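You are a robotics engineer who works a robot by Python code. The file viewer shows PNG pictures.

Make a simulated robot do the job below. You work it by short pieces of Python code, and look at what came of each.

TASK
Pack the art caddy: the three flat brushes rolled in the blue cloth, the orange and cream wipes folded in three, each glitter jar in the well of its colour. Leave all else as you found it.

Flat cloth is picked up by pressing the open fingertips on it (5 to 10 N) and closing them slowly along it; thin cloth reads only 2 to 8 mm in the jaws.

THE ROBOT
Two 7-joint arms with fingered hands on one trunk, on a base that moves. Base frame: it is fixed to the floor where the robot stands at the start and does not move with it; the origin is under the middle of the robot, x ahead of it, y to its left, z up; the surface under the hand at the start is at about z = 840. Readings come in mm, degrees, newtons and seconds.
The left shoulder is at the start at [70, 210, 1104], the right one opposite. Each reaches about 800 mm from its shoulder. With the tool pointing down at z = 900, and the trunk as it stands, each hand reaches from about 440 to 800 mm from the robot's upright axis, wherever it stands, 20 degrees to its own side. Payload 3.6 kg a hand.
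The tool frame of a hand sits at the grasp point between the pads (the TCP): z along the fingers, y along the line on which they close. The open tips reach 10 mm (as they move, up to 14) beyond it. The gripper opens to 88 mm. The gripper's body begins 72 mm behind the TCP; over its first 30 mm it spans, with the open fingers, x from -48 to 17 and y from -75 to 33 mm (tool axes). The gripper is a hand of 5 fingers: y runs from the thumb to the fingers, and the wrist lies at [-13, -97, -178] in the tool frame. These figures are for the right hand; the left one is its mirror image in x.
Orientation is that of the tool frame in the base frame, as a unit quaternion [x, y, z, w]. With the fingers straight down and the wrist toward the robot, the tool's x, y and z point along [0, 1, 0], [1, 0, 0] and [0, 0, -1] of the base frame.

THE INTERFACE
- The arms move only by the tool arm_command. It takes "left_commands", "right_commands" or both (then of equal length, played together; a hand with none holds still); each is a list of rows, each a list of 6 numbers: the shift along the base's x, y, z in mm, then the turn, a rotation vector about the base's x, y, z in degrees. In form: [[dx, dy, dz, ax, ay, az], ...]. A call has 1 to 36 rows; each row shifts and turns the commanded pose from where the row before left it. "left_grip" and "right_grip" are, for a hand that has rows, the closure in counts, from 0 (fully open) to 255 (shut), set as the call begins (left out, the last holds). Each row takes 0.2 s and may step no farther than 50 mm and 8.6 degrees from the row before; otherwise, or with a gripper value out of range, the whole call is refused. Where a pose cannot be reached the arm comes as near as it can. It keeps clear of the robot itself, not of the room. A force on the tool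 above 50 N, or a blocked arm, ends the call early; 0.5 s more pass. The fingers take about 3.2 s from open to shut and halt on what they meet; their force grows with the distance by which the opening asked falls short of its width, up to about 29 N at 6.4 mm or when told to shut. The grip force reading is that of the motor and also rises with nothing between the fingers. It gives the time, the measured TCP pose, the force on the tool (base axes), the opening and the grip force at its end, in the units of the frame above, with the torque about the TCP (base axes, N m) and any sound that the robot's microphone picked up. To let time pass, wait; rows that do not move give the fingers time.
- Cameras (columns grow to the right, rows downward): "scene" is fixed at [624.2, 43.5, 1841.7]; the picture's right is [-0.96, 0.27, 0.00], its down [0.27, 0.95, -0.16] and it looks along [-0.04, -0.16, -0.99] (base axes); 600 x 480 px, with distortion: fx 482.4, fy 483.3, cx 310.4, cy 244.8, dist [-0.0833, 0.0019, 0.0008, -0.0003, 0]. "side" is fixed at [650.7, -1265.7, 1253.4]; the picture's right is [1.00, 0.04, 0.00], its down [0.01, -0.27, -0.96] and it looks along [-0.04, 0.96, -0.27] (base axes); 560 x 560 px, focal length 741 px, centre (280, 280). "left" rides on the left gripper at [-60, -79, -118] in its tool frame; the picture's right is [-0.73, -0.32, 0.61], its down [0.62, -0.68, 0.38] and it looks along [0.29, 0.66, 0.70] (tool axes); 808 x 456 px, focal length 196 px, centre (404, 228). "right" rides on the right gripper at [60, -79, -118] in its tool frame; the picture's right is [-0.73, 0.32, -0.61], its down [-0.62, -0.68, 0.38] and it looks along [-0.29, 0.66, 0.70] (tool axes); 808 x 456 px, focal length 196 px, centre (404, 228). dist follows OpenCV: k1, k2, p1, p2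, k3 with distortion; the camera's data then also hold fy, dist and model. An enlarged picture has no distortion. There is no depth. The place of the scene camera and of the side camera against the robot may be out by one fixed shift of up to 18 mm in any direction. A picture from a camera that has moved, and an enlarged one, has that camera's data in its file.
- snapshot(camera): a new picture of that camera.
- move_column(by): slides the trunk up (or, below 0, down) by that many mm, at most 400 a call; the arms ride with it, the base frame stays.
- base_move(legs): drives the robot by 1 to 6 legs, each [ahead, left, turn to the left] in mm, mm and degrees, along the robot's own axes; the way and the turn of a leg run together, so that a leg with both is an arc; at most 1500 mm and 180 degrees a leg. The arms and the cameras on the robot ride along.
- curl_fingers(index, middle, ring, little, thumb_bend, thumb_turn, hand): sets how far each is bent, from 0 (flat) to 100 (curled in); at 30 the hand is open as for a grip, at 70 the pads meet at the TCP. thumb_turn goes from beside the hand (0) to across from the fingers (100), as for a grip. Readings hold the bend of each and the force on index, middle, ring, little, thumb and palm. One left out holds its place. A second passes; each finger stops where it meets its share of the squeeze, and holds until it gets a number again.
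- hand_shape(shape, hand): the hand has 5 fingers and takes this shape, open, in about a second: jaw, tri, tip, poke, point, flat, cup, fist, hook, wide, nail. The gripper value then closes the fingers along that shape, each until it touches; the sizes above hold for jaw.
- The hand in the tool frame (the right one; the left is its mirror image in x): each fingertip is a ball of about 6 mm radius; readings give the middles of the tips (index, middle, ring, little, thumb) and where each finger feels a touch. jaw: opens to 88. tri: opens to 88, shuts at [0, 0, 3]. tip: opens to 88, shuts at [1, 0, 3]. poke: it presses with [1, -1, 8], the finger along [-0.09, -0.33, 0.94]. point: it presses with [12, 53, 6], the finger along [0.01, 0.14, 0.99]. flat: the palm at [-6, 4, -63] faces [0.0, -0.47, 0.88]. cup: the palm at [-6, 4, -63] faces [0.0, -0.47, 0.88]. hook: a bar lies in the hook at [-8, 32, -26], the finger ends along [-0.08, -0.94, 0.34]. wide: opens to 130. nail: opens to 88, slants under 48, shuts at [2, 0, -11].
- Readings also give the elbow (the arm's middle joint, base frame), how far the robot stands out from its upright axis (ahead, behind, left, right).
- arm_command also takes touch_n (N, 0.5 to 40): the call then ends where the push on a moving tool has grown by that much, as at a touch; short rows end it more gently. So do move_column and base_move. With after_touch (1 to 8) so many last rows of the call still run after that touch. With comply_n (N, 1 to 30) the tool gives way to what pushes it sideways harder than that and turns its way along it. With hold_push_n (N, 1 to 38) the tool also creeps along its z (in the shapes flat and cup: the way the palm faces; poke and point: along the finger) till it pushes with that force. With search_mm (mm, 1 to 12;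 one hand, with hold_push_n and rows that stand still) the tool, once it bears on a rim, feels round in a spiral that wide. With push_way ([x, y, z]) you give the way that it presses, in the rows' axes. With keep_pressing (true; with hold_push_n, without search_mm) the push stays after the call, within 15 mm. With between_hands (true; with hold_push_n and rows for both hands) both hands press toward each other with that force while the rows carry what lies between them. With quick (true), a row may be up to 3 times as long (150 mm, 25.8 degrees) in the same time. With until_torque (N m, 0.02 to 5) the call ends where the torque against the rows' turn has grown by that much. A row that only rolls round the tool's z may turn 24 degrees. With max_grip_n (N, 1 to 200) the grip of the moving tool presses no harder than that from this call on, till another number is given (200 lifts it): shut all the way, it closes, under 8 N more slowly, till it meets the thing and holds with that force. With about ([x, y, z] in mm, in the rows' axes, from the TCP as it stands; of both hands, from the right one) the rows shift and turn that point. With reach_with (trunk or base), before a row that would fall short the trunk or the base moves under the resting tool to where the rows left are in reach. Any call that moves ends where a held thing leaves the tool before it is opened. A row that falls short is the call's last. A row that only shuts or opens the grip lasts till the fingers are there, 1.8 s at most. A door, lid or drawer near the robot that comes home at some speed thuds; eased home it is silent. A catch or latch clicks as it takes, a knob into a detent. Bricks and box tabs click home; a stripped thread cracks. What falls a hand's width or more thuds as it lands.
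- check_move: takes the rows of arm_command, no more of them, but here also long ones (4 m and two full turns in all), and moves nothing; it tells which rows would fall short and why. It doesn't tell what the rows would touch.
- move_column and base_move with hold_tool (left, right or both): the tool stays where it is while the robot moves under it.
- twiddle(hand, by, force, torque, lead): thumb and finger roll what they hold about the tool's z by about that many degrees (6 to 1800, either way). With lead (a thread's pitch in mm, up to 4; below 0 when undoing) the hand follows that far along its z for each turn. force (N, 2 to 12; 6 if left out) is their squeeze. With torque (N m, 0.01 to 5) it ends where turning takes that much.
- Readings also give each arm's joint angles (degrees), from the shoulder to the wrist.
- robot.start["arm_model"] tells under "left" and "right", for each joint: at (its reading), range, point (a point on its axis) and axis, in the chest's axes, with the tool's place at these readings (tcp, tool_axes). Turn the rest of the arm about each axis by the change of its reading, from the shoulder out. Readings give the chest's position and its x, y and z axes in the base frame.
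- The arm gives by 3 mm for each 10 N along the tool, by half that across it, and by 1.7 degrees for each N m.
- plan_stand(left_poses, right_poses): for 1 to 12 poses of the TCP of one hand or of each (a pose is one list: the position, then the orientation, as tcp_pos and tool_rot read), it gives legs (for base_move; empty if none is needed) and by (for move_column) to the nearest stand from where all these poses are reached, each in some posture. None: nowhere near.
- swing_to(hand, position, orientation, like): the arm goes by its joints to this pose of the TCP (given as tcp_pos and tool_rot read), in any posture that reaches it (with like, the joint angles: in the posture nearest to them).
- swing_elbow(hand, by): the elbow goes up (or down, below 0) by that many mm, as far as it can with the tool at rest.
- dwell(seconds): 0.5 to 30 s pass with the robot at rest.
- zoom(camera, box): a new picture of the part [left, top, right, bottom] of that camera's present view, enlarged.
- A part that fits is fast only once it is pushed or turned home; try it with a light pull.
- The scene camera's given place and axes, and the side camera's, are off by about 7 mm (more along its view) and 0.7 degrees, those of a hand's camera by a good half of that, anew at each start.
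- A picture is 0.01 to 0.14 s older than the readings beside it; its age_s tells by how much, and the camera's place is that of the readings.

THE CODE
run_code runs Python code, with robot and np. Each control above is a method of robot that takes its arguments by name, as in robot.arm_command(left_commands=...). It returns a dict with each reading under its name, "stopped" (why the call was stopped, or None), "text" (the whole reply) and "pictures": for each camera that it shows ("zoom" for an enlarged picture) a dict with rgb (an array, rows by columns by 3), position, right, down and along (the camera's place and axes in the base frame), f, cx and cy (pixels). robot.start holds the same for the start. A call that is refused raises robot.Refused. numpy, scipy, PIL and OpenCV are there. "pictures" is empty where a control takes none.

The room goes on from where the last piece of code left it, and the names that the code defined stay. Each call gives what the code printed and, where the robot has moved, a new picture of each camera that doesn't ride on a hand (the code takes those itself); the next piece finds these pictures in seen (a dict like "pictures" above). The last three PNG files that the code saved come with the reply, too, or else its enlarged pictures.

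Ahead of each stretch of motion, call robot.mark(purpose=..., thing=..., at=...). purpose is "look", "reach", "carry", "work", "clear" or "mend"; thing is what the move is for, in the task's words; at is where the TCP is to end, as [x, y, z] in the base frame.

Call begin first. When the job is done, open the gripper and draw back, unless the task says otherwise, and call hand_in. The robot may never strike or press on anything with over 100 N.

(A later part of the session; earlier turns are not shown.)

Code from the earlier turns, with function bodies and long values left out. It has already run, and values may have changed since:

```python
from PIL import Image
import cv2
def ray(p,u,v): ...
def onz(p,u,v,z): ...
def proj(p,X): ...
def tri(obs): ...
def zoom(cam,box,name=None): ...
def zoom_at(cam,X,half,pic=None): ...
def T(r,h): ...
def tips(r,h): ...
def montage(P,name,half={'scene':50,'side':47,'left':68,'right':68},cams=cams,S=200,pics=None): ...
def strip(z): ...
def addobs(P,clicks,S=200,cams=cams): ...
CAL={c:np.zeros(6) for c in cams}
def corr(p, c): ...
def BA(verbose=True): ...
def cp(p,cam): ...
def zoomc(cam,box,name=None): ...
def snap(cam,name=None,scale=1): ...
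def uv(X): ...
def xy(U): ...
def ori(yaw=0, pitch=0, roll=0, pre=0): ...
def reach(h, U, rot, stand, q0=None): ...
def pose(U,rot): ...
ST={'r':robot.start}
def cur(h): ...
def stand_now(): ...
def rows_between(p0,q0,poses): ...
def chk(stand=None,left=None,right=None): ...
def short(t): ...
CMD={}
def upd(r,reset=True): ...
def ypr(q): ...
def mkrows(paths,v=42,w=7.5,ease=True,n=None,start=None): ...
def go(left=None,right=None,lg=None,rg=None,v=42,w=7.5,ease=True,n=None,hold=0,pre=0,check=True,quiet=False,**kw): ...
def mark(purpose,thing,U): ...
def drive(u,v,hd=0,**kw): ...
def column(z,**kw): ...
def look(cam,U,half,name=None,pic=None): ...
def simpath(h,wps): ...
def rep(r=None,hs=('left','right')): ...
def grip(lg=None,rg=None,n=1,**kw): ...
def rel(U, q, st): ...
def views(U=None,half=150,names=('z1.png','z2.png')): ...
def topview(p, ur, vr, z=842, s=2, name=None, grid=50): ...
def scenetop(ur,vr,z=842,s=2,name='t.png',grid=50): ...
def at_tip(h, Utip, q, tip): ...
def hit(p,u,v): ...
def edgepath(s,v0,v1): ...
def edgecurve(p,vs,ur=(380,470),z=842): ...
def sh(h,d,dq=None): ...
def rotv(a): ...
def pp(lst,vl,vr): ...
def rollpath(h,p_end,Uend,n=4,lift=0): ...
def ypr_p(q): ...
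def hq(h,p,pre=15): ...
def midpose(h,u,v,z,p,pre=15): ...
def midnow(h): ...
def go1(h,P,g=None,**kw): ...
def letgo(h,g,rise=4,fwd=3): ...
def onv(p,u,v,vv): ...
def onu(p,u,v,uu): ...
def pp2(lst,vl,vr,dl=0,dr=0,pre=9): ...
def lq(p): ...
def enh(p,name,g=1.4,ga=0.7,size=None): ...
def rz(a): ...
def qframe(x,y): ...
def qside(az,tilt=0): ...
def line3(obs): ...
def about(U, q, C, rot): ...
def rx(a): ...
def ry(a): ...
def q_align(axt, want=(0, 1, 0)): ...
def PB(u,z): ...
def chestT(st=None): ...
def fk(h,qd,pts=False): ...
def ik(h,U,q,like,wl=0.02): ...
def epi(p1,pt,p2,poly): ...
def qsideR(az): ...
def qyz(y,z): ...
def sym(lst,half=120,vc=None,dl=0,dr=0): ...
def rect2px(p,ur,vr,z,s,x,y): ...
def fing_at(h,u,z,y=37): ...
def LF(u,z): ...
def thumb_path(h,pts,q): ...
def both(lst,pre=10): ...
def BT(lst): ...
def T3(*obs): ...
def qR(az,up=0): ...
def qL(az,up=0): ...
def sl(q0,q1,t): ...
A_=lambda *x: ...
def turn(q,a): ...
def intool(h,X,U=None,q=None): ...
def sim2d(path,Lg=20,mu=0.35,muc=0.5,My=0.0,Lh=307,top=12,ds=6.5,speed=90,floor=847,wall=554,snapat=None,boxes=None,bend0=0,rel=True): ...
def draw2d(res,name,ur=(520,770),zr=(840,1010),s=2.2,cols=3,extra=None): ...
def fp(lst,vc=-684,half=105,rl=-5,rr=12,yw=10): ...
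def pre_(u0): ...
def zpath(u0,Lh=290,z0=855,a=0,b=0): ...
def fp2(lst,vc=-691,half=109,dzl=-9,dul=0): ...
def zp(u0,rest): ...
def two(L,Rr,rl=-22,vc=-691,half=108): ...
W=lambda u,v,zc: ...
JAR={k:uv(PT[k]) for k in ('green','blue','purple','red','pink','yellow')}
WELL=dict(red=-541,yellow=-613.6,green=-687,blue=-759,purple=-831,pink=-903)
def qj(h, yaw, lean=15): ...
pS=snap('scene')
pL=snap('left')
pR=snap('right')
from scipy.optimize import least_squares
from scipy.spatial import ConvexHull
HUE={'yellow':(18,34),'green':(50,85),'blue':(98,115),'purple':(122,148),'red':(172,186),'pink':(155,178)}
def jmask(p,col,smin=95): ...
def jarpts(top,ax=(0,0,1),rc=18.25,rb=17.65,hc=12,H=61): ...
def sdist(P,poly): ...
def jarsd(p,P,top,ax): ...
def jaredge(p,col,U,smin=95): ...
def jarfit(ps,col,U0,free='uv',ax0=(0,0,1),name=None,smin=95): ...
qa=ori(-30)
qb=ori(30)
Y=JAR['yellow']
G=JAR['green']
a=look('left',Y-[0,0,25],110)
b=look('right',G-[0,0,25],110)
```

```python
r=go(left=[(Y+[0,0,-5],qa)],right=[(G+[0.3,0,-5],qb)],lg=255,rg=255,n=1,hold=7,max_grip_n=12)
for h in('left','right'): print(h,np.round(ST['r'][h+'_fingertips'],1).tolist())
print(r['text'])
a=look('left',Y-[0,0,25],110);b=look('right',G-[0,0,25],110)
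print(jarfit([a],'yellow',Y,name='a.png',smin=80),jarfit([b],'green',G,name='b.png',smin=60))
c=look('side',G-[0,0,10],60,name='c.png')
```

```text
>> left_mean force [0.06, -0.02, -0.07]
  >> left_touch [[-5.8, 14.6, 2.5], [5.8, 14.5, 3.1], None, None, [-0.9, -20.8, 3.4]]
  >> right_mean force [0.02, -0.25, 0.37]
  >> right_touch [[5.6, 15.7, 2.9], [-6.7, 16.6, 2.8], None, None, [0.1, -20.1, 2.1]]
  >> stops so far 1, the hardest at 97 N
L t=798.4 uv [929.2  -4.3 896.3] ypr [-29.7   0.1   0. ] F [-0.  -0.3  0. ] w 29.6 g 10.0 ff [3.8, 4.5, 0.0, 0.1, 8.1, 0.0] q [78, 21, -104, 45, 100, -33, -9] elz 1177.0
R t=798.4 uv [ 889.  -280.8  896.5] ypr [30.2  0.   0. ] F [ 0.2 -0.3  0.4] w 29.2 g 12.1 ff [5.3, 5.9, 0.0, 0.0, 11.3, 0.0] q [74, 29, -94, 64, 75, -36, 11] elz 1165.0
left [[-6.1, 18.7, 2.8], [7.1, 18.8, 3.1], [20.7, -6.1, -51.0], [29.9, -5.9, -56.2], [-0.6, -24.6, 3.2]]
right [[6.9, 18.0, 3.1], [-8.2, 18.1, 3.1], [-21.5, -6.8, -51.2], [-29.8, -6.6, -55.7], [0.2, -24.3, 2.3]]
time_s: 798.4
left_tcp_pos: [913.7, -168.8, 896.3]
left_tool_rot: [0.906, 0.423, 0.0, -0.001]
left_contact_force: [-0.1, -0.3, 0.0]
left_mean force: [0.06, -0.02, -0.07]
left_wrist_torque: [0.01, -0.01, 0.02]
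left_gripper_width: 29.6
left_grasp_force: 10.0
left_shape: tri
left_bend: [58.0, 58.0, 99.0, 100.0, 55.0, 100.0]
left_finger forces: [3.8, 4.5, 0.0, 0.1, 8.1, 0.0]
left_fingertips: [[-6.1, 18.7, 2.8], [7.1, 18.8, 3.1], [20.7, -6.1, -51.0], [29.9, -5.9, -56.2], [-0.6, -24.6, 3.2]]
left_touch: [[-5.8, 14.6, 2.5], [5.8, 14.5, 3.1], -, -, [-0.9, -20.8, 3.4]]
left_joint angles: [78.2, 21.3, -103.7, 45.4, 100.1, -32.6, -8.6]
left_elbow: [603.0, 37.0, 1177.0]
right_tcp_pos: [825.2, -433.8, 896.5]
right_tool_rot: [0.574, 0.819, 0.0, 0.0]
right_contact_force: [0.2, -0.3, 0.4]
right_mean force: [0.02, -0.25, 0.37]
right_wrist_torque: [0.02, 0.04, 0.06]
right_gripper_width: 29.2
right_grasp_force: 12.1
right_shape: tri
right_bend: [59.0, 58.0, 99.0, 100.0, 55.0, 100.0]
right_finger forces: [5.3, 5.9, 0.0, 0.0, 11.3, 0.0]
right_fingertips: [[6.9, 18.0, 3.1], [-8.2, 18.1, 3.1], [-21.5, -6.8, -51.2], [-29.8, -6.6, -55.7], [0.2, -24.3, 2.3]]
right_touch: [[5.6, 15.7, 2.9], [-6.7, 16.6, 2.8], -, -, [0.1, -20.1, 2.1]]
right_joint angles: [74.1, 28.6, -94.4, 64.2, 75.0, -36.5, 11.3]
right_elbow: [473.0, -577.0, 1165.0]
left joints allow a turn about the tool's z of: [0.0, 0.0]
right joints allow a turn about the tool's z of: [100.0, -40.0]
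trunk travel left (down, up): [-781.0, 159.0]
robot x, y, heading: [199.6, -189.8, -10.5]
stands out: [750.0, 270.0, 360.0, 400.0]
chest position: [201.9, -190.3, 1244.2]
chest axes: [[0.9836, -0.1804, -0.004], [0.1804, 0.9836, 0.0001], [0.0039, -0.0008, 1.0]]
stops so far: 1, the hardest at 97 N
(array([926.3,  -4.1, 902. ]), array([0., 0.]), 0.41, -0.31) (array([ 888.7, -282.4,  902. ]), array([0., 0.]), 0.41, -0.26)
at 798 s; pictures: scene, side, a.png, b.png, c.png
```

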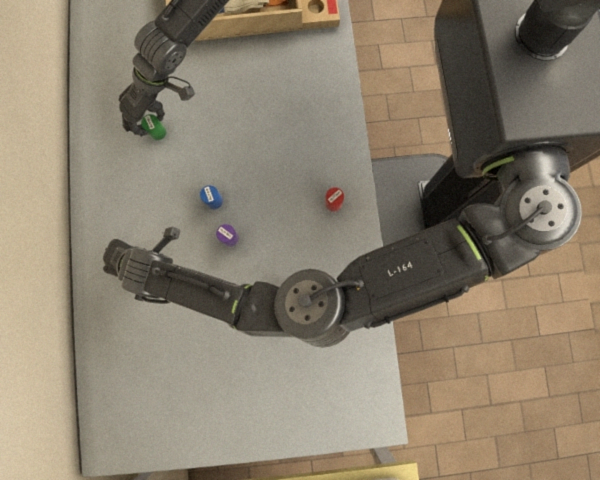

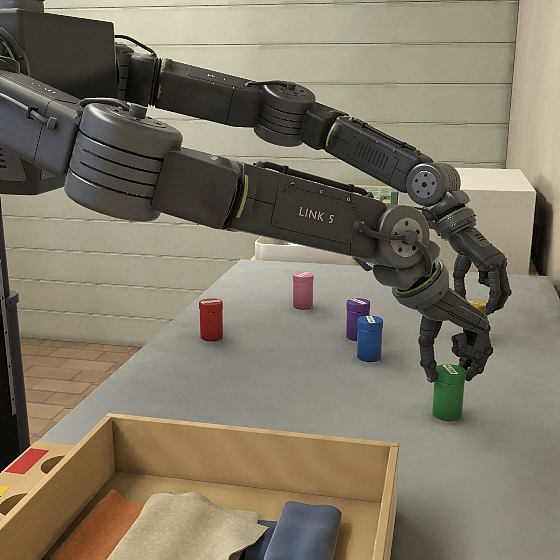

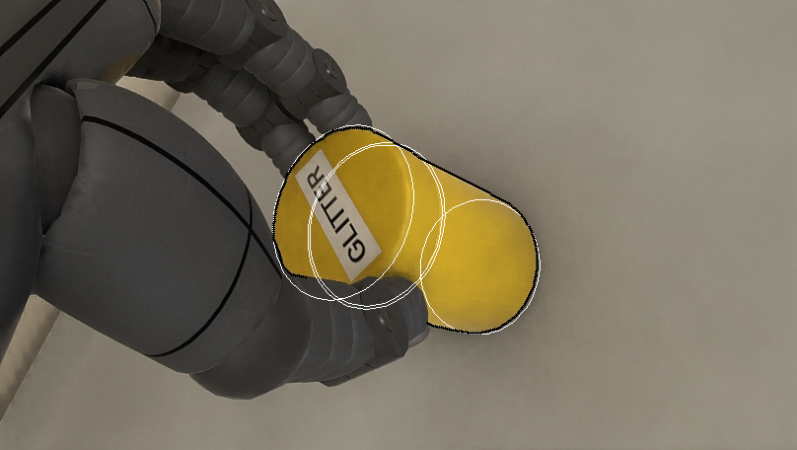

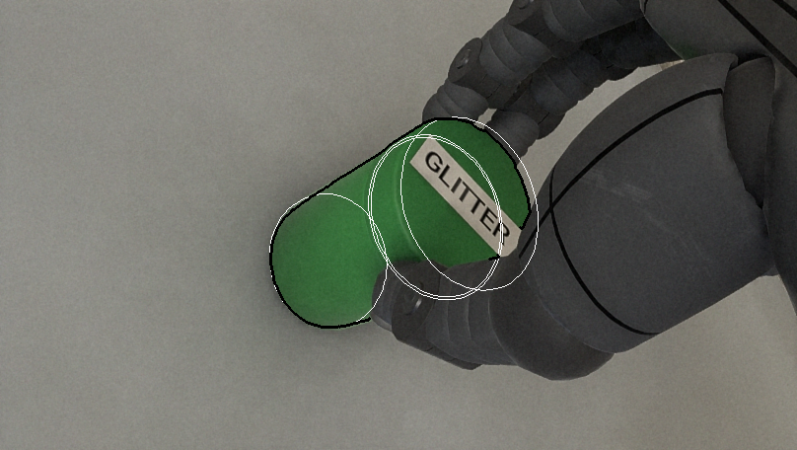

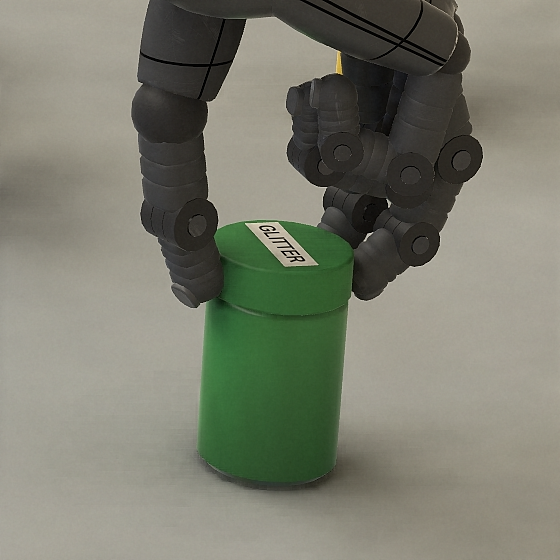

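```python
print(stand_now())
for st in [(70,-650,0,1245),(40,-650,0,1245),(100,-650,0,1245)]:
  for yw in (75,90):
    l=[([510.5,-613.6,1000],ori(-yw)),([510.5,-613.6,903],ori(-yw)),([510.5,-613.6,960],ori(-yw)),([520,-500,1000],ori(-60)),([520,-500,1000],ori(-60))]
    rr=[([520,-800,1000],ori(yw)),([520,-800,1000],ori(yw)),([520,-800,1000],ori(yw)),([510.5,-687,960],ori(yw)),([510.5,-687,903],ori(yw))]
    print(st,yw,short(chk(st,l,rr)))
```

```text
[ 230.1 -151.5   -0.3 1244.2]
(70, -650, 0, 1245) 75 every row is in reach
(70, -650, 0, 1245) 90 every row is in reach
(40, -650, 0, 1245) 75 every row is in reach
(40, -650, 0, 1245) 90 every row is in reach
(100, -650, 0, 1245) 75 every row is in reach
(100, -650, 0, 1245) 90 every row is in reach
at 798 s; pictures: scene, side
```

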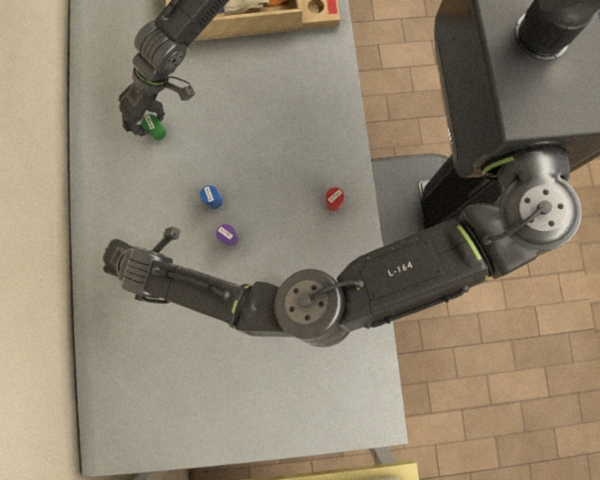

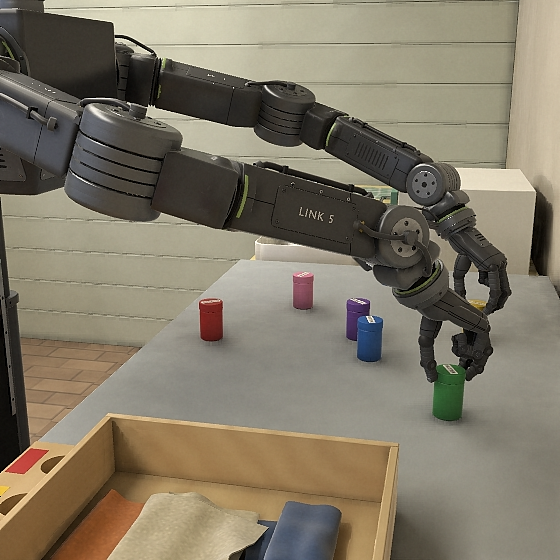

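```python
robot.mark(purpose='carry',thing='yellow and green glitter jars',at=[float(round(x,1)) for x in xy([510.5,-613.6,903])])
r=go(left=[(Y+[0,0,20],qa),(Y+[-25,-10,75],ori(-35)),([790,-65,1000],ori(-58)),([670.5,-112,1000],ori(-82))],
     right=[(G+[0,0,20],qb),(G+[-20,-3,75],ori(35)),([775,-295,1000],ori(58)),([675,-305,1000],ori(82))],v=34,w=6)
for h in('left','right'): print(h,ST['r'][h+'_touch'])
assert not r['stopped'] and ST['r']['left_gripper_width']>25 and ST['r']['right_gripper_width']>25
r=drive(70,-650,0)
for h in('left','right'): print(h,ST['r'][h+'_touch'])
pL=snap('left'); pR=snap('right'); enh(pL,'l.png',1.2,0.8,1.6); enh(pR,'r.png',1.2,0.8,1.6)
```

```text
>> left_touch [[-6.2, 14.8, 3.0], [7.0, 15.7, 2.6], None, None, [-1.0, -20.1, 3.2]]
  >> right_touch [[6.4, 14.4, 3.3], [-5.8, 16.9, 3.4], None, None, [-1.4, -20.3, 2.1]]
  >> stops so far 1, the hardest at 97 N
L t=801.5 uv [ 670.8 -112.  1000.3] ypr [-81.9   0.1   0.2] F [ 0.6  0.3 -0.9] w 28.6 g 12.4 ff [4.9, 5.1, 0.1, 0.1, 10.6, 0.0] q [94, 42, -108, 113, 97, -39, -17] elz 1255.0
R t=801.5 uv [ 675.6 -303.7 1000.1] ypr [81.9 -0.1 -0.1] F [ 0.9 -0.4 -0.6] w 29.2 g 11.2 ff [6.3, 6.6, 0.0, 0.0, 12.1, 0.0] q [78, 60, -88, 112, 103, -53, -38] elz 1211.0
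left [[-6.2, 14.8, 3.0], [7.0, 15.7, 2.6], None, None, [-1.0, -20.1, 3.2]]
right [[6.4, 14.4, 3.3], [-5.8, 16.9, 3.4], None, None, [-1.4, -20.3, 2.1]]
stand [  66.8 -657.7    0.5 1245. ]
  >> left_touch [[-5.5, 14.9, 3.2], [6.0, 15.0, 2.4], None, None, [-0.3, -19.8, 2.5]]
  >> right_touch [[6.0, 14.3, 3.0], [-5.4, 15.9, 3.1], None, None, [0.7, -19.5, 2.2]]
  >> stops so far 1, the hardest at 97 N
L t=804.7 uv [ 510.9 -611.6 1000.1] ypr [-80.9   0.    0.1] F [-0.3 -0.1 -1.2] w 28.2 g 11.8 ff [5.5, 5.5, 0.1, 0.0, 10.5, 0.0] q [94, 42, -107, 113, 97, -39, -17] elz 1255.0
R t=804.7 uv [ 518.9 -802.9 1000. ] ypr [82.7 -0.  -0.1] F [-0.2 -1.4 -0.2] w 28.6 g 11.9 ff [6.0, 5.9, 0.1, 0.0, 11.4, 0.1] q [78, 60, -88, 112, 103, -53, -38] elz 1210.0
left [[-5.5, 14.9, 3.2], [6.0, 15.0, 2.4], None, None, [-0.3, -19.8, 2.5]]
right [[6.0, 14.3, 3.0], [-5.4, 15.9, 3.1], None, None, [0.7, -19.5, 2.2]]
at 805 s; pictures: scene, side, l.png, r.png
```

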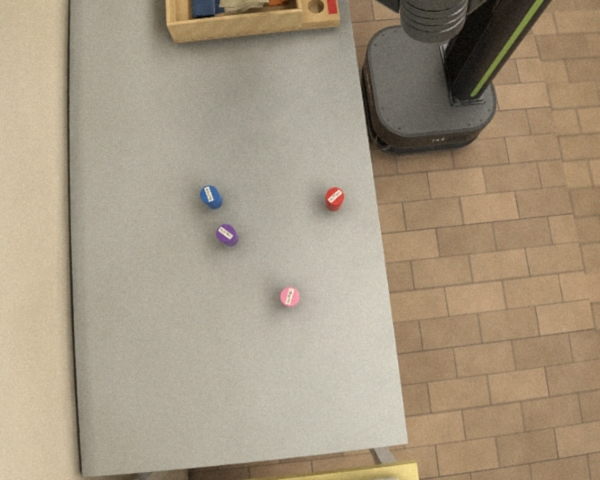

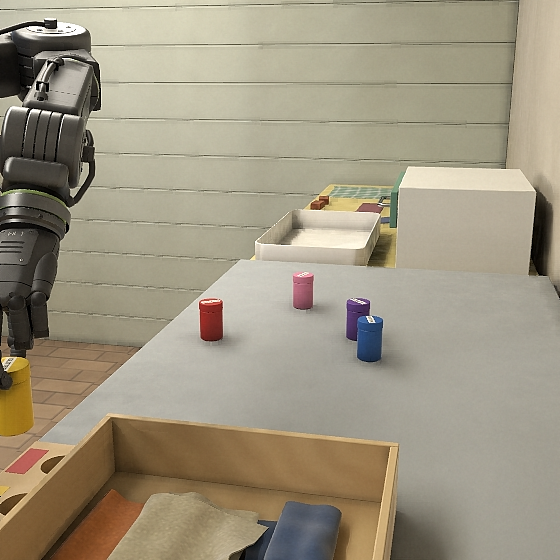

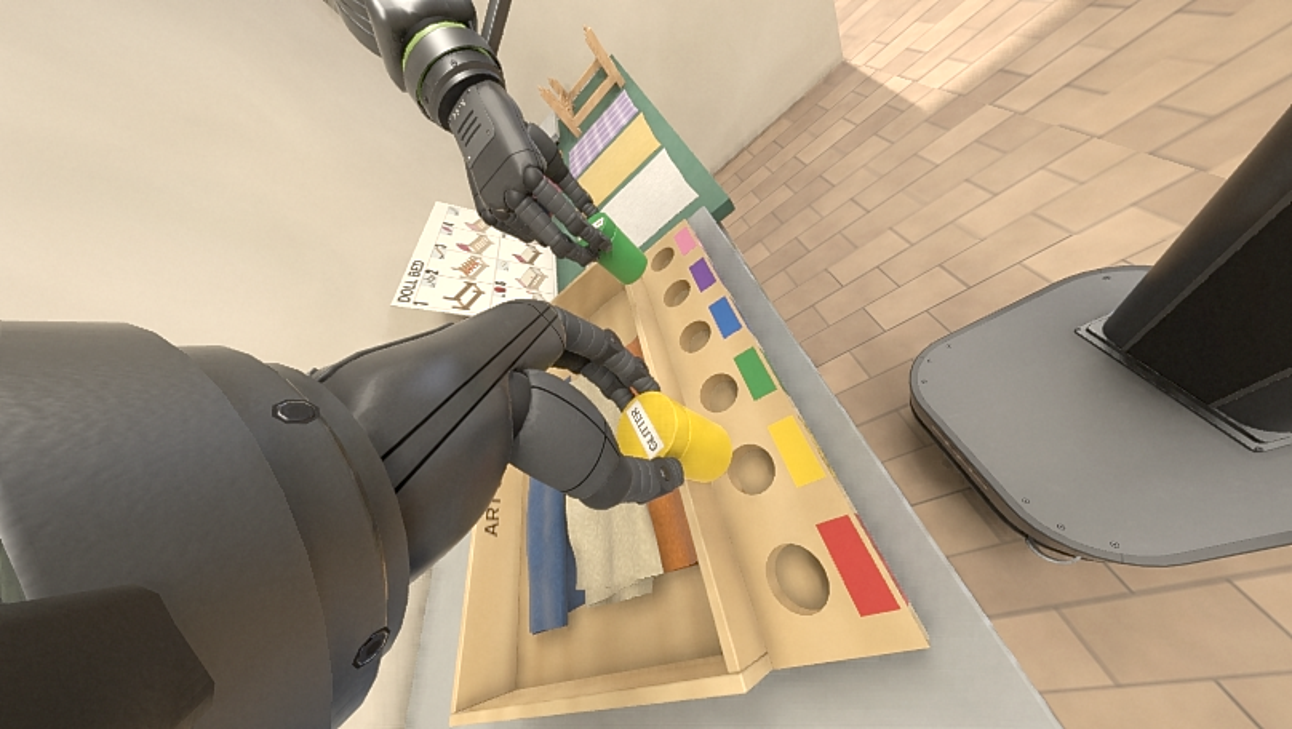

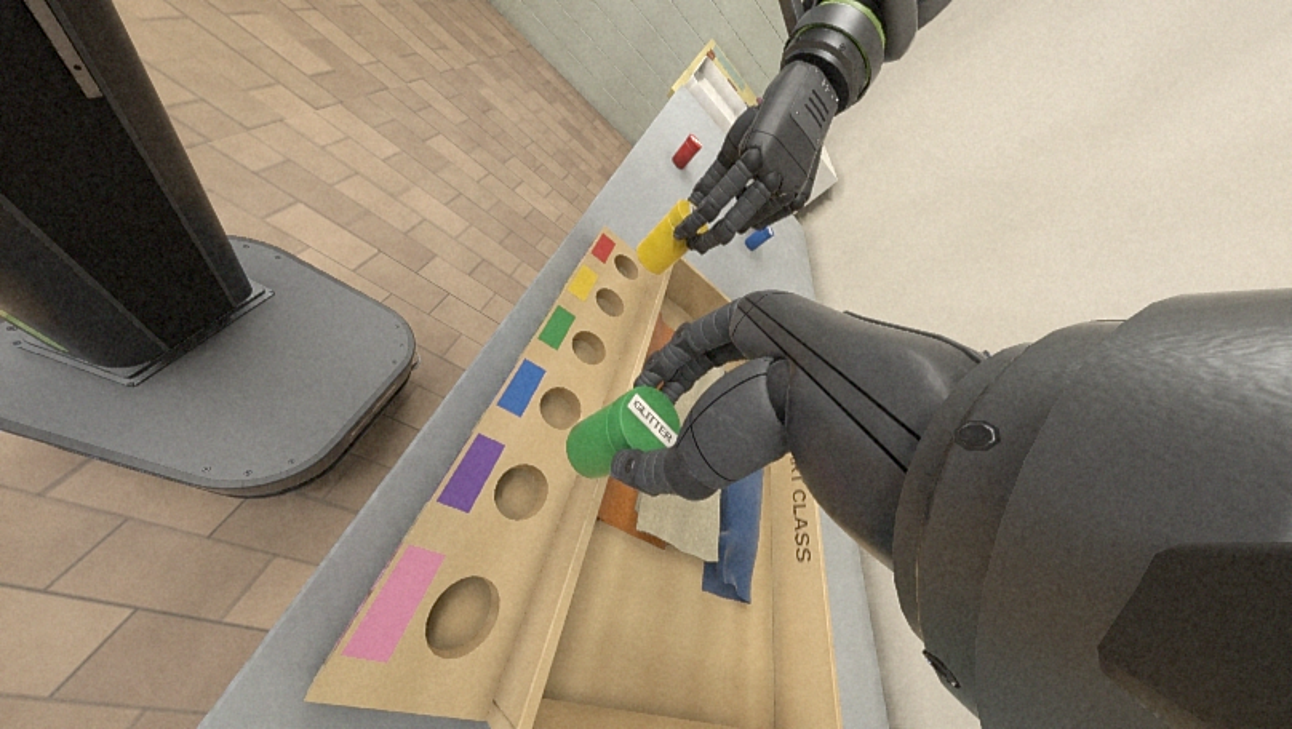

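```python
from scipy.ndimage import map_coordinates
def wellfit(p,U0,z=866,name=None,r0=20.,R_=7):
    g=cv2.GaussianBlur(p['rgb'].astype(np.float32).mean(2),(0,0),1.0)
    hsv=cv2.cvtColor(p['rgb'],cv2.COLOR_RGB2HSV)
    wood=((hsv[...,0]>=10)&(hsv[...,0]<=24)&(hsv[...,1]>50)&(hsv[...,1]<165)&(hsv[...,2]>45)).astype(np.float32)
    wood=cv2.GaussianBlur(wood,(0,0),2.0)
    c=np.array(U0[:2],float); rad=r0
    for it,W in enumerate((R_,3,1.5)):
        a=np.linspace(0,2*np.pi,90,endpoint=False); rs=np.arange(rad-W,rad+W,0.1)
        X=np.stack([c[0]+np.outer(np.cos(a),rs),c[1]+np.outer(np.sin(a),rs),np.full((90,len(rs)),z)],-1)
        px=proj(p,xy(X.reshape(-1,3))); val=map_coordinates(g,[px[1],px[0]],order=1,mode='nearest').reshape(90,-1)
        wd=map_coordinates(wood,[px[1],px[0]],order=1,mode='constant').reshape(90,-1)
        d=val[:,6:]-val[:,:-6]; d[(wd[:,6:]<0.9)|(wd[:,:-6]<0.9)]=0
        k=d.argmax(1); st=d.max(1); ok=(st>5)&(k>0)&(k<d.shape[1]-1)
        P=np.stack([c[0]+np.cos(a)*rs[k+3],c[1]+np.sin(a)*rs[k+3]],1)[ok]
        s=least_squares(lambda x:np.hypot(*(P-x[:2]).T)-x[2],[*c,rad],loss='cauchy',f_scale=0.4); c=s.x[:2]; rad=s.x[2]
    im=None
    if name is not None:
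        im=topview(p,(c[0]-35,c[0]+35),(c[1]-35,c[1]+35),z,4,None,0).copy()
        for q in P: cv2.circle(im,(int((c[1]+35-q[1])*4),int((c[0]+35-q[0])*4)),1,(255,0,0),-1)
        name.append(im)
    return np.round(c,1),round(rad,1),len(P),round(float(np.median(np.abs(s.fun))),2)
WP={}
rowsI=[]
for cam,pp in(('left',pL),('right',pR)):
    ims=[]
    for col,v in WELL.items():
        p=look(cam,[510.5,v,866],60,pic=pp); WP[cam,col]=p
        print(cam,col,wellfit(p,[510.5,v],866,ims),wellfit(p,[510.5,v],863)[:2])
    rowsI.append(np.hstack([cv2.resize(i,(260,260)) for i in ims]))
Image.fromarray(np.vstack(rowsI)).save('w.png')
for h,col,sm in(('left','yellow',80),('right','green',60)):
    U,q=cur(h); top=U+[0,0,4.5]
    a=look('left',top-[0,0,30],110 if h=='left' else 60,pic=pL); b=look('right',top-[0,0,30],110 if h=='right' else 60,pic=pR)
    print(h,U,jarfit([a,b],col,top,'uvzt',name=h+'.png',smin=sm))
```

```text
left red (array([ 510.5, -539.5]), np.float64(19.2), 73, 0.09) (array([ 511.4, -539.5]), np.float64(19.4))
left yellow (array([ 510.6, -612.1]), np.float64(19.2), 63, 0.1) (array([ 511.4, -612.9]), np.float64(19.5))
left green (array([ 510.6, -684.8]), np.float64(19.2), 79, 0.1) (array([ 511.5, -686.5]), np.float64(19.4))
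left blue (array([ 510.7, -757.5]), np.float64(19.2), 83, 0.1) (array([ 511.5, -760.1]), np.float64(19.5))
left purple (array([ 510.7, -830.2]), np.float64(19.3), 85, 0.1) (array([ 511.6, -833.7]), np.float64(19.5))
left pink (array([ 510.7, -903. ]), np.float64(19.3), 77, 0.11) (array([ 511.6, -907.3]), np.float64(19.5))
right red (array([ 509.7, -535.3]), np.float64(19.1), 85, 0.1) (array([ 510.5, -531.2]), np.float64(19.4))
right yellow (array([ 509.8, -607.8]), np.float64(19.1), 85, 0.09) (array([ 510.6, -604.6]), np.float64(19.4))
right green (array([ 510.1, -680.3]), np.float64(19.1), 80, 0.09) (array([ 510.8, -678. ]), np.float64(19.4))
right blue (array([ 510.2, -752.9]), np.float64(19.2), 86, 0.09) (array([ 510.9, -751.4]), np.float64(19.4))
right purple (array([ 510.4, -825.4]), np.float64(19.3), 81, 0.09) (array([ 511.2, -824.8]), np.float64(19.5))
right pink (array([ 510.6, -898. ]), np.float64(19.2), 78, 0.09) (array([ 511.4, -898.2]), np.float64(19.5))
Traceback (most recent call last):
  File "code302", line 35, in <module>
    print(h,U,jarfit([a,b],col,top,'uvzt',name=h+'.png',smin=sm))
              ~~~~~~^^^^^^^^^^^^^^^^^^^^^^^^^^^^^^^^^^^^^^^^^^^^
  File "code297", line 28, in jarfit
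    E=[jaredge(p,col,U0,smin) for p in ps]; ax0=np.array(ax0,float)
       ~~~~~~~^^^^^^^^^^^^^^^
  File "code297", line 23, in jaredge
    cs,_=cv2.findContours(m,cv2.RETR_EXTERNAL,cv2.CHAIN_APPROX_NONE); P=np.vstack([c[:,0] for c in cs]).astype(float)
                                                                        ~~~~~~~~~^^^^^^^^^^^^^^^^^^^^^^
ValueError: need at least one array to concatenate
at 805 s; pictures: w.png
```

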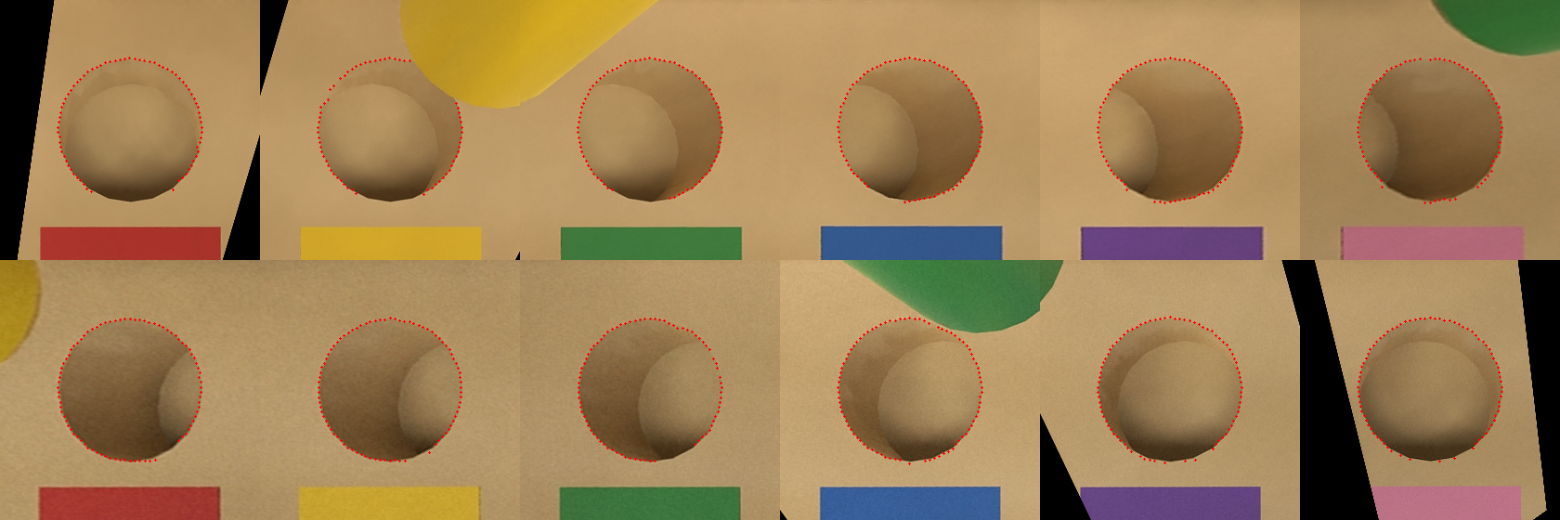

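```python
for z in (868,869.3):
    for col in('yellow','green'): print(z,col,[wellfit(WP[c,col],[510,WELL[col]+2],z)[:2] for c in('left','right')])
def jarpts(top,ax=(0,0,1),rc=18.1,rb=17.5,hc=12,H=58.5):
    ax=np.array(ax,float); ax/=np.linalg.norm(ax); e1=np.cross(ax,[0,1,0]); e1/=np.linalg.norm(e1); e2=np.cross(ax,e1)
    a=np.linspace(0,2*np.pi,72,endpoint=False); c=np.outer(np.cos(a),e1)+np.outer(np.sin(a),e2); top=np.array(top,float)
    return [top+rc*c, top-hc*ax+rc*c, top-hc*ax+rb*c, top-H*ax+rb*c]
HUE['yellow']=(21,34)
JP={}
for h,col,sm in(('left','yellow',150),('right','green',60)):
    U,q=cur(h); top=U+[0,0,4.5]
    a=look('left',top-[0,0,30],110 if h=='left' else 60,pic=pL); b=look('right',top-[0,0,30],110 if h=='right' else 60,pic=pR); JP[h]=(a,b)
    print(h,U,jarfit([a,b],col,top,'uvzt',name=h+'.png',smin=sm),jarfit([a,b],col,top,'uvz',smin=sm))
```

```text
868 yellow [(array([ 510. , -611.6]), np.float64(19.1)), (array([ 509.3, -610. ]), np.float64(19.0))]
868 green [(array([ 510. , -683.7]), np.float64(19.1)), (array([ 509.6, -681.9]), np.float64(19.0))]
869.3 yellow [(array([ 509.6, -611.2]), np.float64(19.0)), (array([ 509. , -611.4]), np.float64(18.9))]
869.3 green [(array([ 509.6, -682.9]), np.float64(19.0)), (array([ 509.2, -682.9]), np.float64(18.9))]
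left [ 510.9 -611.6 1000.1] (array([ 509. , -609.4, 1004.4]), array([0.8, 0.4]), 0.21, -0.14) (array([ 508.6, -609.7, 1004.3]), array([0., 0.]), 0.28, -0.19)
right [ 518.9 -802.9 1000. ] (array([ 517.7, -804.4, 1004.7]), array([-0.7,  0.6]), 0.43, -0.35) (array([ 518. , -804.7, 1004.8]), array([0., 0.]), 0.5, -0.31)
at 805 s; pictures: left.png, right.png
```

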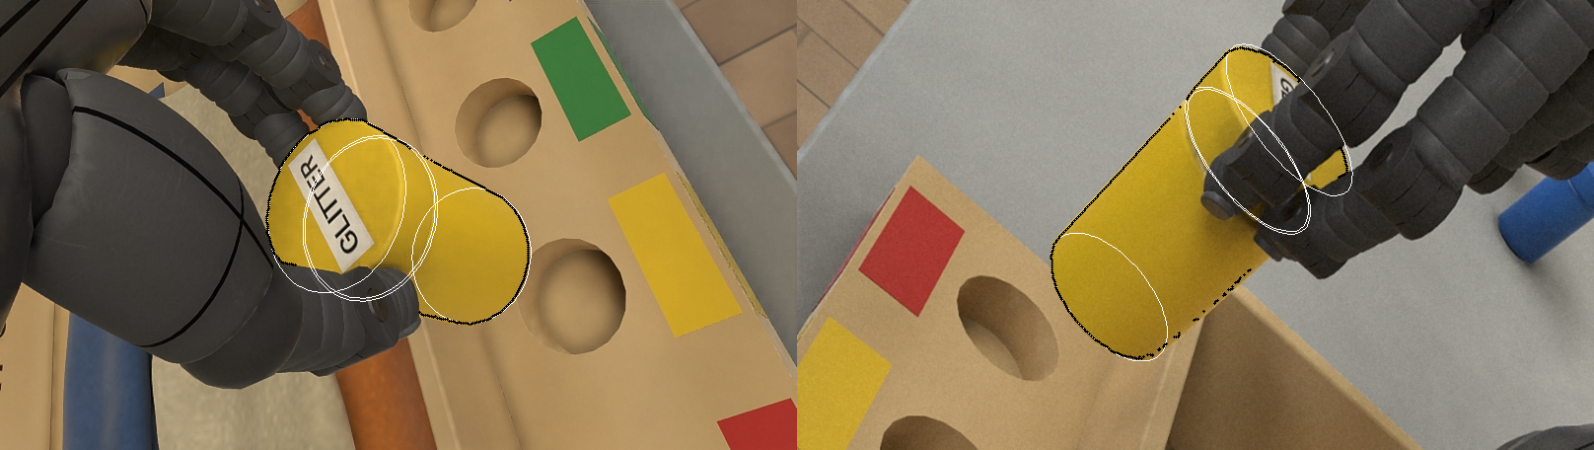

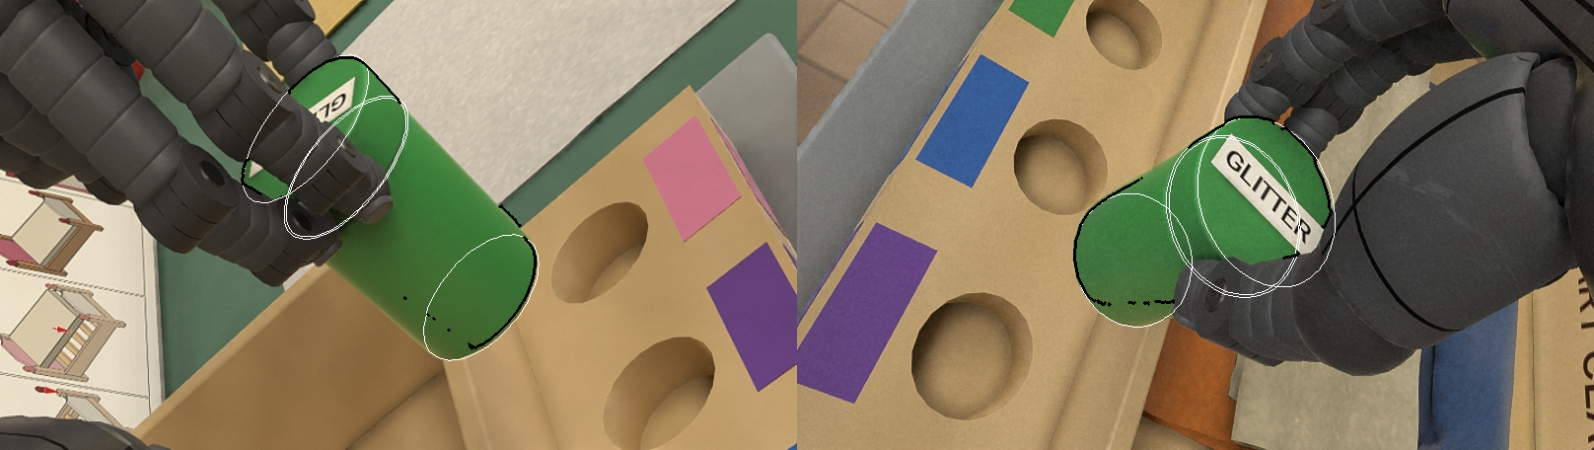

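```python
print(CMD['left'][0],CMD['right'][0])
WU={'red':np.array([509.3,-539.6]),'yellow':np.array([509.3,-611.3]),'green':np.array([509.4,-682.9]),'blue':np.array([509.5,-754.6]),'purple':np.array([509.6,-826.3]),'pink':np.array([509.7,-898.0])}
ql=CMD['left'][1]
mark('carry','yellow glitter jar',[512,-613.1,904])
r=go(left=[([512,-613.1,931],ql)],v=26)
def measure(h,col,sm,zr=869.3,other=True,name='m.png'):
    U,q=cur(h); top=U+[0,0,4.5]; o='right' if h=='left' else 'left'
    a=look(h,top-[0,0,35],110); ps=[a]
    if other: ps.append(look(o,top-[0,0,35],65))
    f=jarfit(ps,col,top,'uvzt' if other else 'uv',name=name,smin=sm); bot=f[0][:2]-58.5*np.radians(f[1])
    print('TCP',U,'jar',f,'bottom',np.round(bot,1))
    ims=[]
    for c in ([h,o] if other else [h]):
        p=look(c,[*WU[col],zr],60)
        try: print(c,'well',wellfit(p,WU[col],zr,ims,r0=19,R_=3.5))
        except Exception as e: print(c,'fail',e)
    if ims: Image.fromarray(np.hstack([cv2.resize(i,(420,420)) for i in ims])).save('w.png')
    return ps
ps=measure('left','yellow',150)
```

```text
[ 510.9 -611.6 1000.1] [ 518.9 -802.9 1000. ]
  >> left_touch [[-6.0, 16.1, 3.2], [5.9, 14.9, 2.8], None, None, [-0.5, -19.7, 3.0]]
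  >> right_touch [[5.7, 15.7, 2.8], [-4.7, 16.3, 3.1], None, None, [1.4, -19.9, 2.3]]
  >> stops so far 1, the hardest at 97 N
L t=806.8 uv [ 512.4 -613.2  930.2] ypr [-80.9   0.1   0.1] F [ 0.1  0.  -0.9] w 27.9 g 11.9 ff [5.6, 5.3, 0.0, 0.0, 10.5, 0.0] q [87, 39, -111, 108, 92, -33, -19] elz 1221.0
TCP [ 512.4 -613.2  930.2] jar (array([ 509.4, -610.2,  935.3]), array([1. , 1.8]), 0.28, -0.26) bottom [ 508.4 -612. ]
left well (array([ 510. , -610.8]), np.float64(19.0), 37, 0.1)
right well (array([ 509.2, -611.3]), np.float64(19.0), 40, 0.11)
at 807 s; pictures: scene, side, m.png, w.png
```

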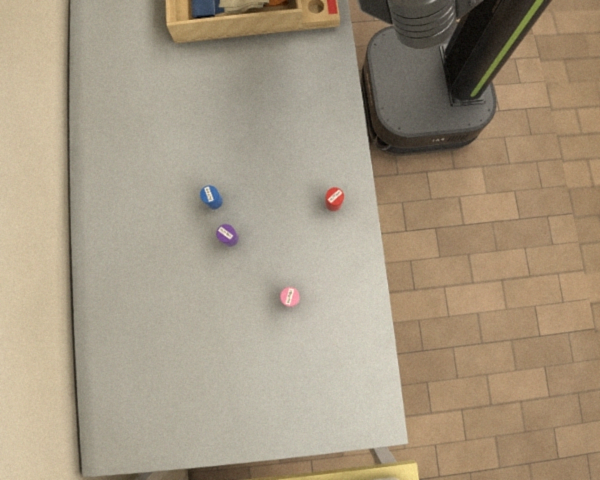

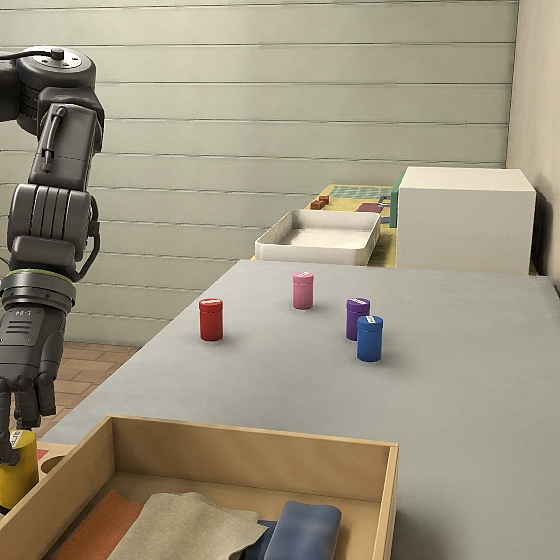

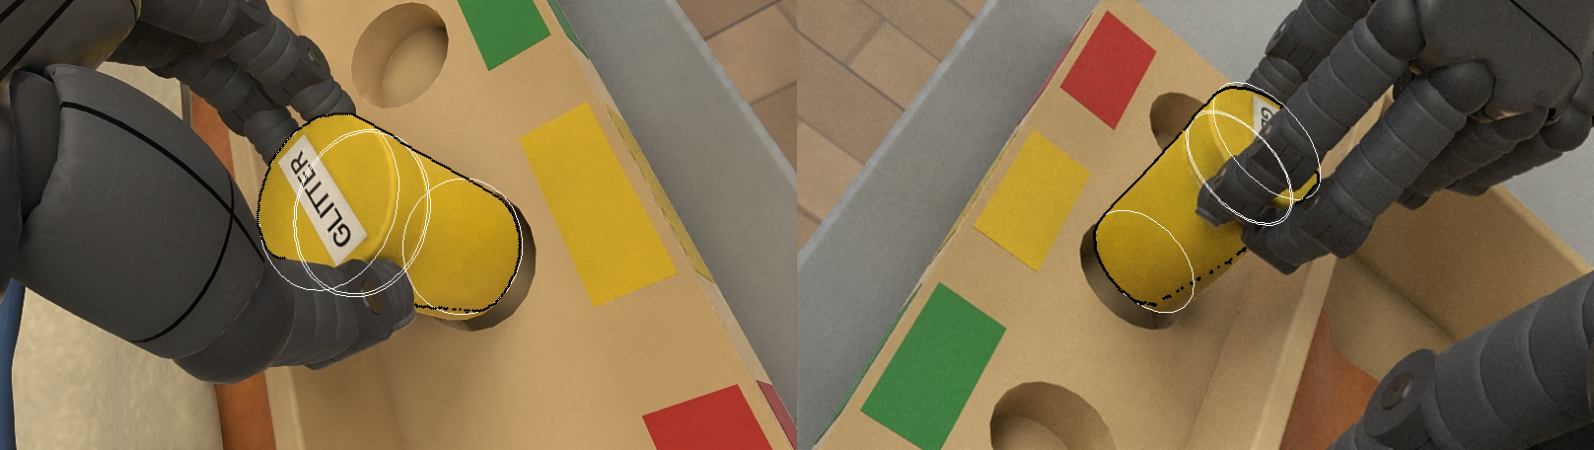

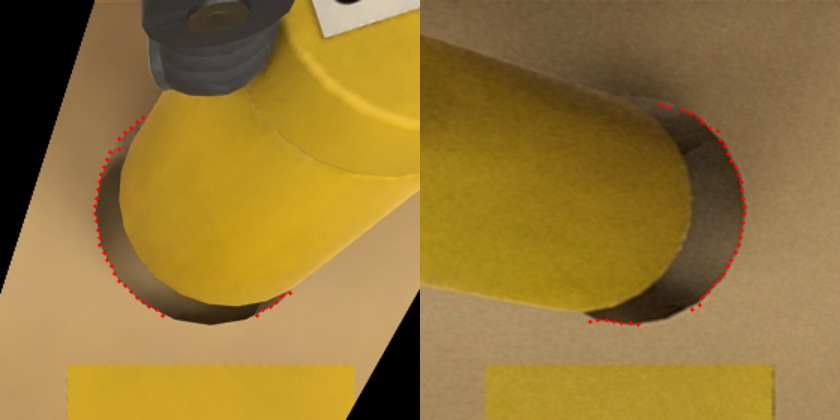

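```python
r=go(left=[([511.9,-613.0,899],ql)],n=8,ease=False,touch_n=4)
a=look('left',[509.5,-611,885],110,name='a.png'); b=look('right',[509.5,-611,885],60,name='b.png')
```

```text
STOPPED: stopped in row 8 (left hand): the force on the tool changed by as much as was asked; the commanded pose now lies on the row's line, as far along as the tool got
  >> left_touch [[-5.4, 14.9, 2.6], [6.0, 15.4, 3.2], None, None, [-0.5, -19.8, 2.4]]
  >> right_touch [[5.5, 14.5, 3.2], [-5.9, 16.1, 2.6], None, None, [1.3, -19.8, 3.2]]
  >> stops so far 1, the hardest at 97 N
L t=809.1 uv [ 512.9 -613.3  904.2] ypr [-80.9   0.1   0.1] F [-0.3  0.2  0.7] w 28.2 g 11.6 ff [5.7, 5.7, 0.0, 0.0, 11.2, 0.0] q [83, 38, -112, 105, 90, -31, -20] elz 1205.0
at 809 s; pictures: scene, side, a.png, b.png
```

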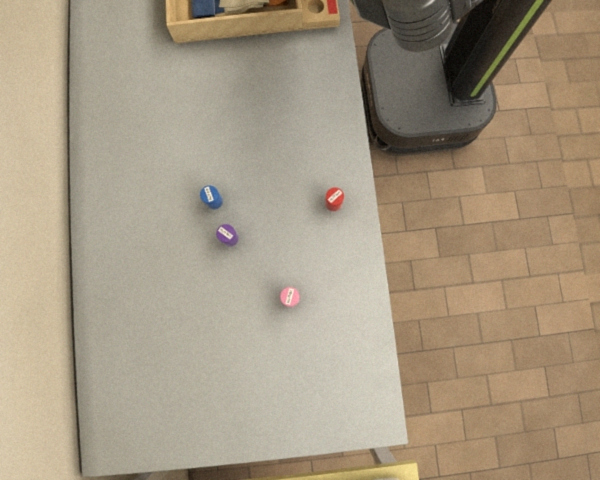

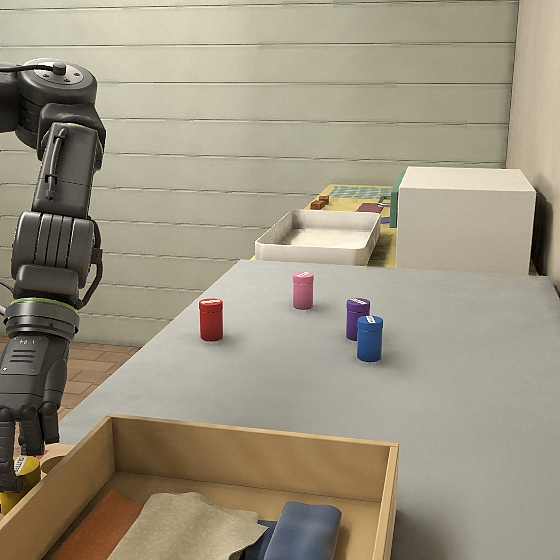

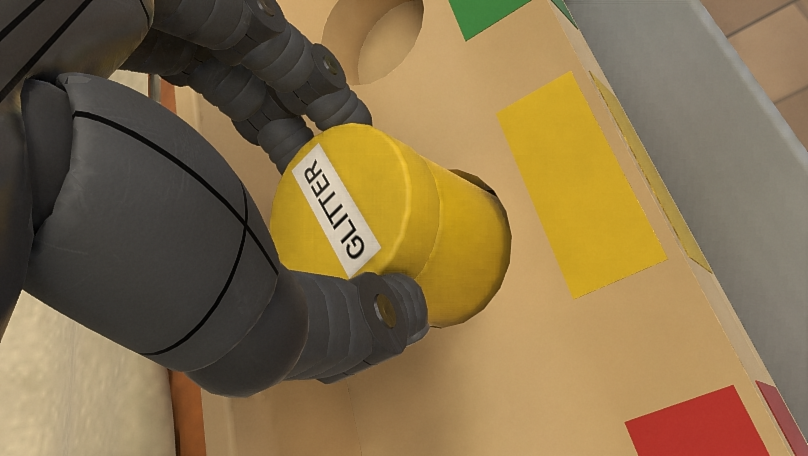

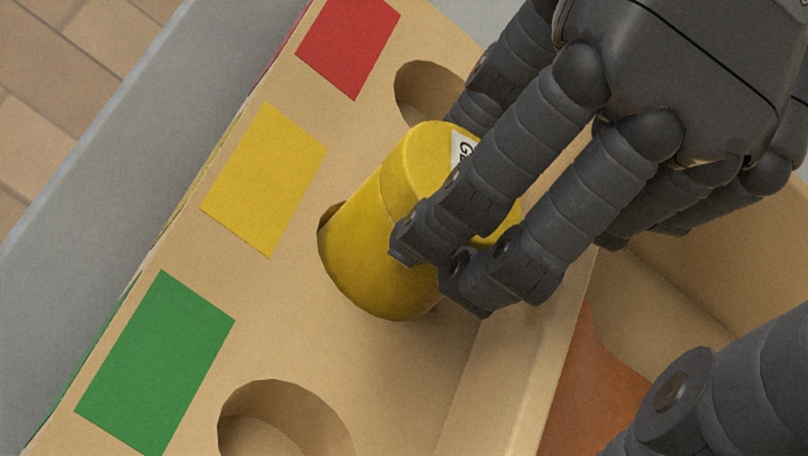

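```python
for st in [(120,-220,0,1245),(140,-200,0,1245)]:
    print(st,short(chk(st,[([524,-84,1000],ori(-75)),([524,-84,897],ori(-75))],[([774,-115,1000],ori(45)),([774,-115,897],ori(45))])))
qr=CMD['right'][1]; U=CMD['left'][0]
mark('clear','yellow glitter jar',[490,-505,1000])
r=grip(lg=113,n=3)
assert ST['r']['left_gripper_width']>42
mark('carry','green glitter jar',[510,-681,904])
r=go(left=[(U+[0,0,32],ql),([506,-590,975],ql),([492,-515,998],ori(-77)),([490,-508,1000],ori(-76))],
     right=[([518,-797,1000],qr),([515,-765,996],qr),([510.4,-686,962],qr),([510,-681,931],qr)],v=30)
ps=measure('right','green',60)
```

```text
(120, -220, 0, 1245) every row is in reach
(140, -200, 0, 1245) every row is in reach
  >> left_mean force [0.22, 0.27, -0.17]
  >> right_mean force [0.12, -0.34, -0.59]
  >> right_touch [[5.9, 15.0, 2.6], [-5.4, 15.9, 2.9], None, None, [-0.5, -19.9, 2.2]]
  >> stops so far 1, the hardest at 97 N
L t=811.1 uv [ 512.5 -613.3  904.2] ypr [-80.9   0.1   0.1] F [ 0.1  0.2 -0.4] w 49.6 g 0.2 ff [0.1, 0.0, 0.0, 0.0, 0.0, 0.0] q [83, 38, -112, 105, 90, -31, -20] elz 1205.0
  >> right_touch [[5.5, 15.1, 3.6], [-6.3, 16.1, 3.3], None, None, [-0.3, -19.7, 2.1]]
  >> stops so far 1, the hardest at 97 N
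L t=814.0 uv [ 489.2 -508.2  999.6] ypr [-76.1  -0.2  -0. ] F [ 0.  -0.1 -0.5] w 49.6 g 0.1 ff [0.0, 0.0, 0.0, 0.0, 0.0, 0.0] q [94, 62, -108, 120, 100, -42, -27] elz 1248.0
R t=814.0 uv [ 509.4 -681.8  931.2] ypr [82.7 -0.  -0.1] F [-0.  -0.3 -0.3] w 28.9 g 11.7 ff [6.1, 6.3, 0.1, 0.0, 11.9, 0.0] q [74, 40, -95, 108, 84, -43, -17] elz 1172.0
TCP [ 509.4 -681.8  931.2] jar (array([ 508.6, -683.4,  935.7]), array([-2. ,  1.1]), 0.37, -0.18) bottom [ 510.6 -684.5]
right well (array([ 509.3, -682.6]), np.float64(18.9), 36, 0.1)
left well (array([ 509.9, -683.1]), np.float64(19.1), 43, 0.11)
at 814 s; pictures: scene, side, m.png, w.png
```

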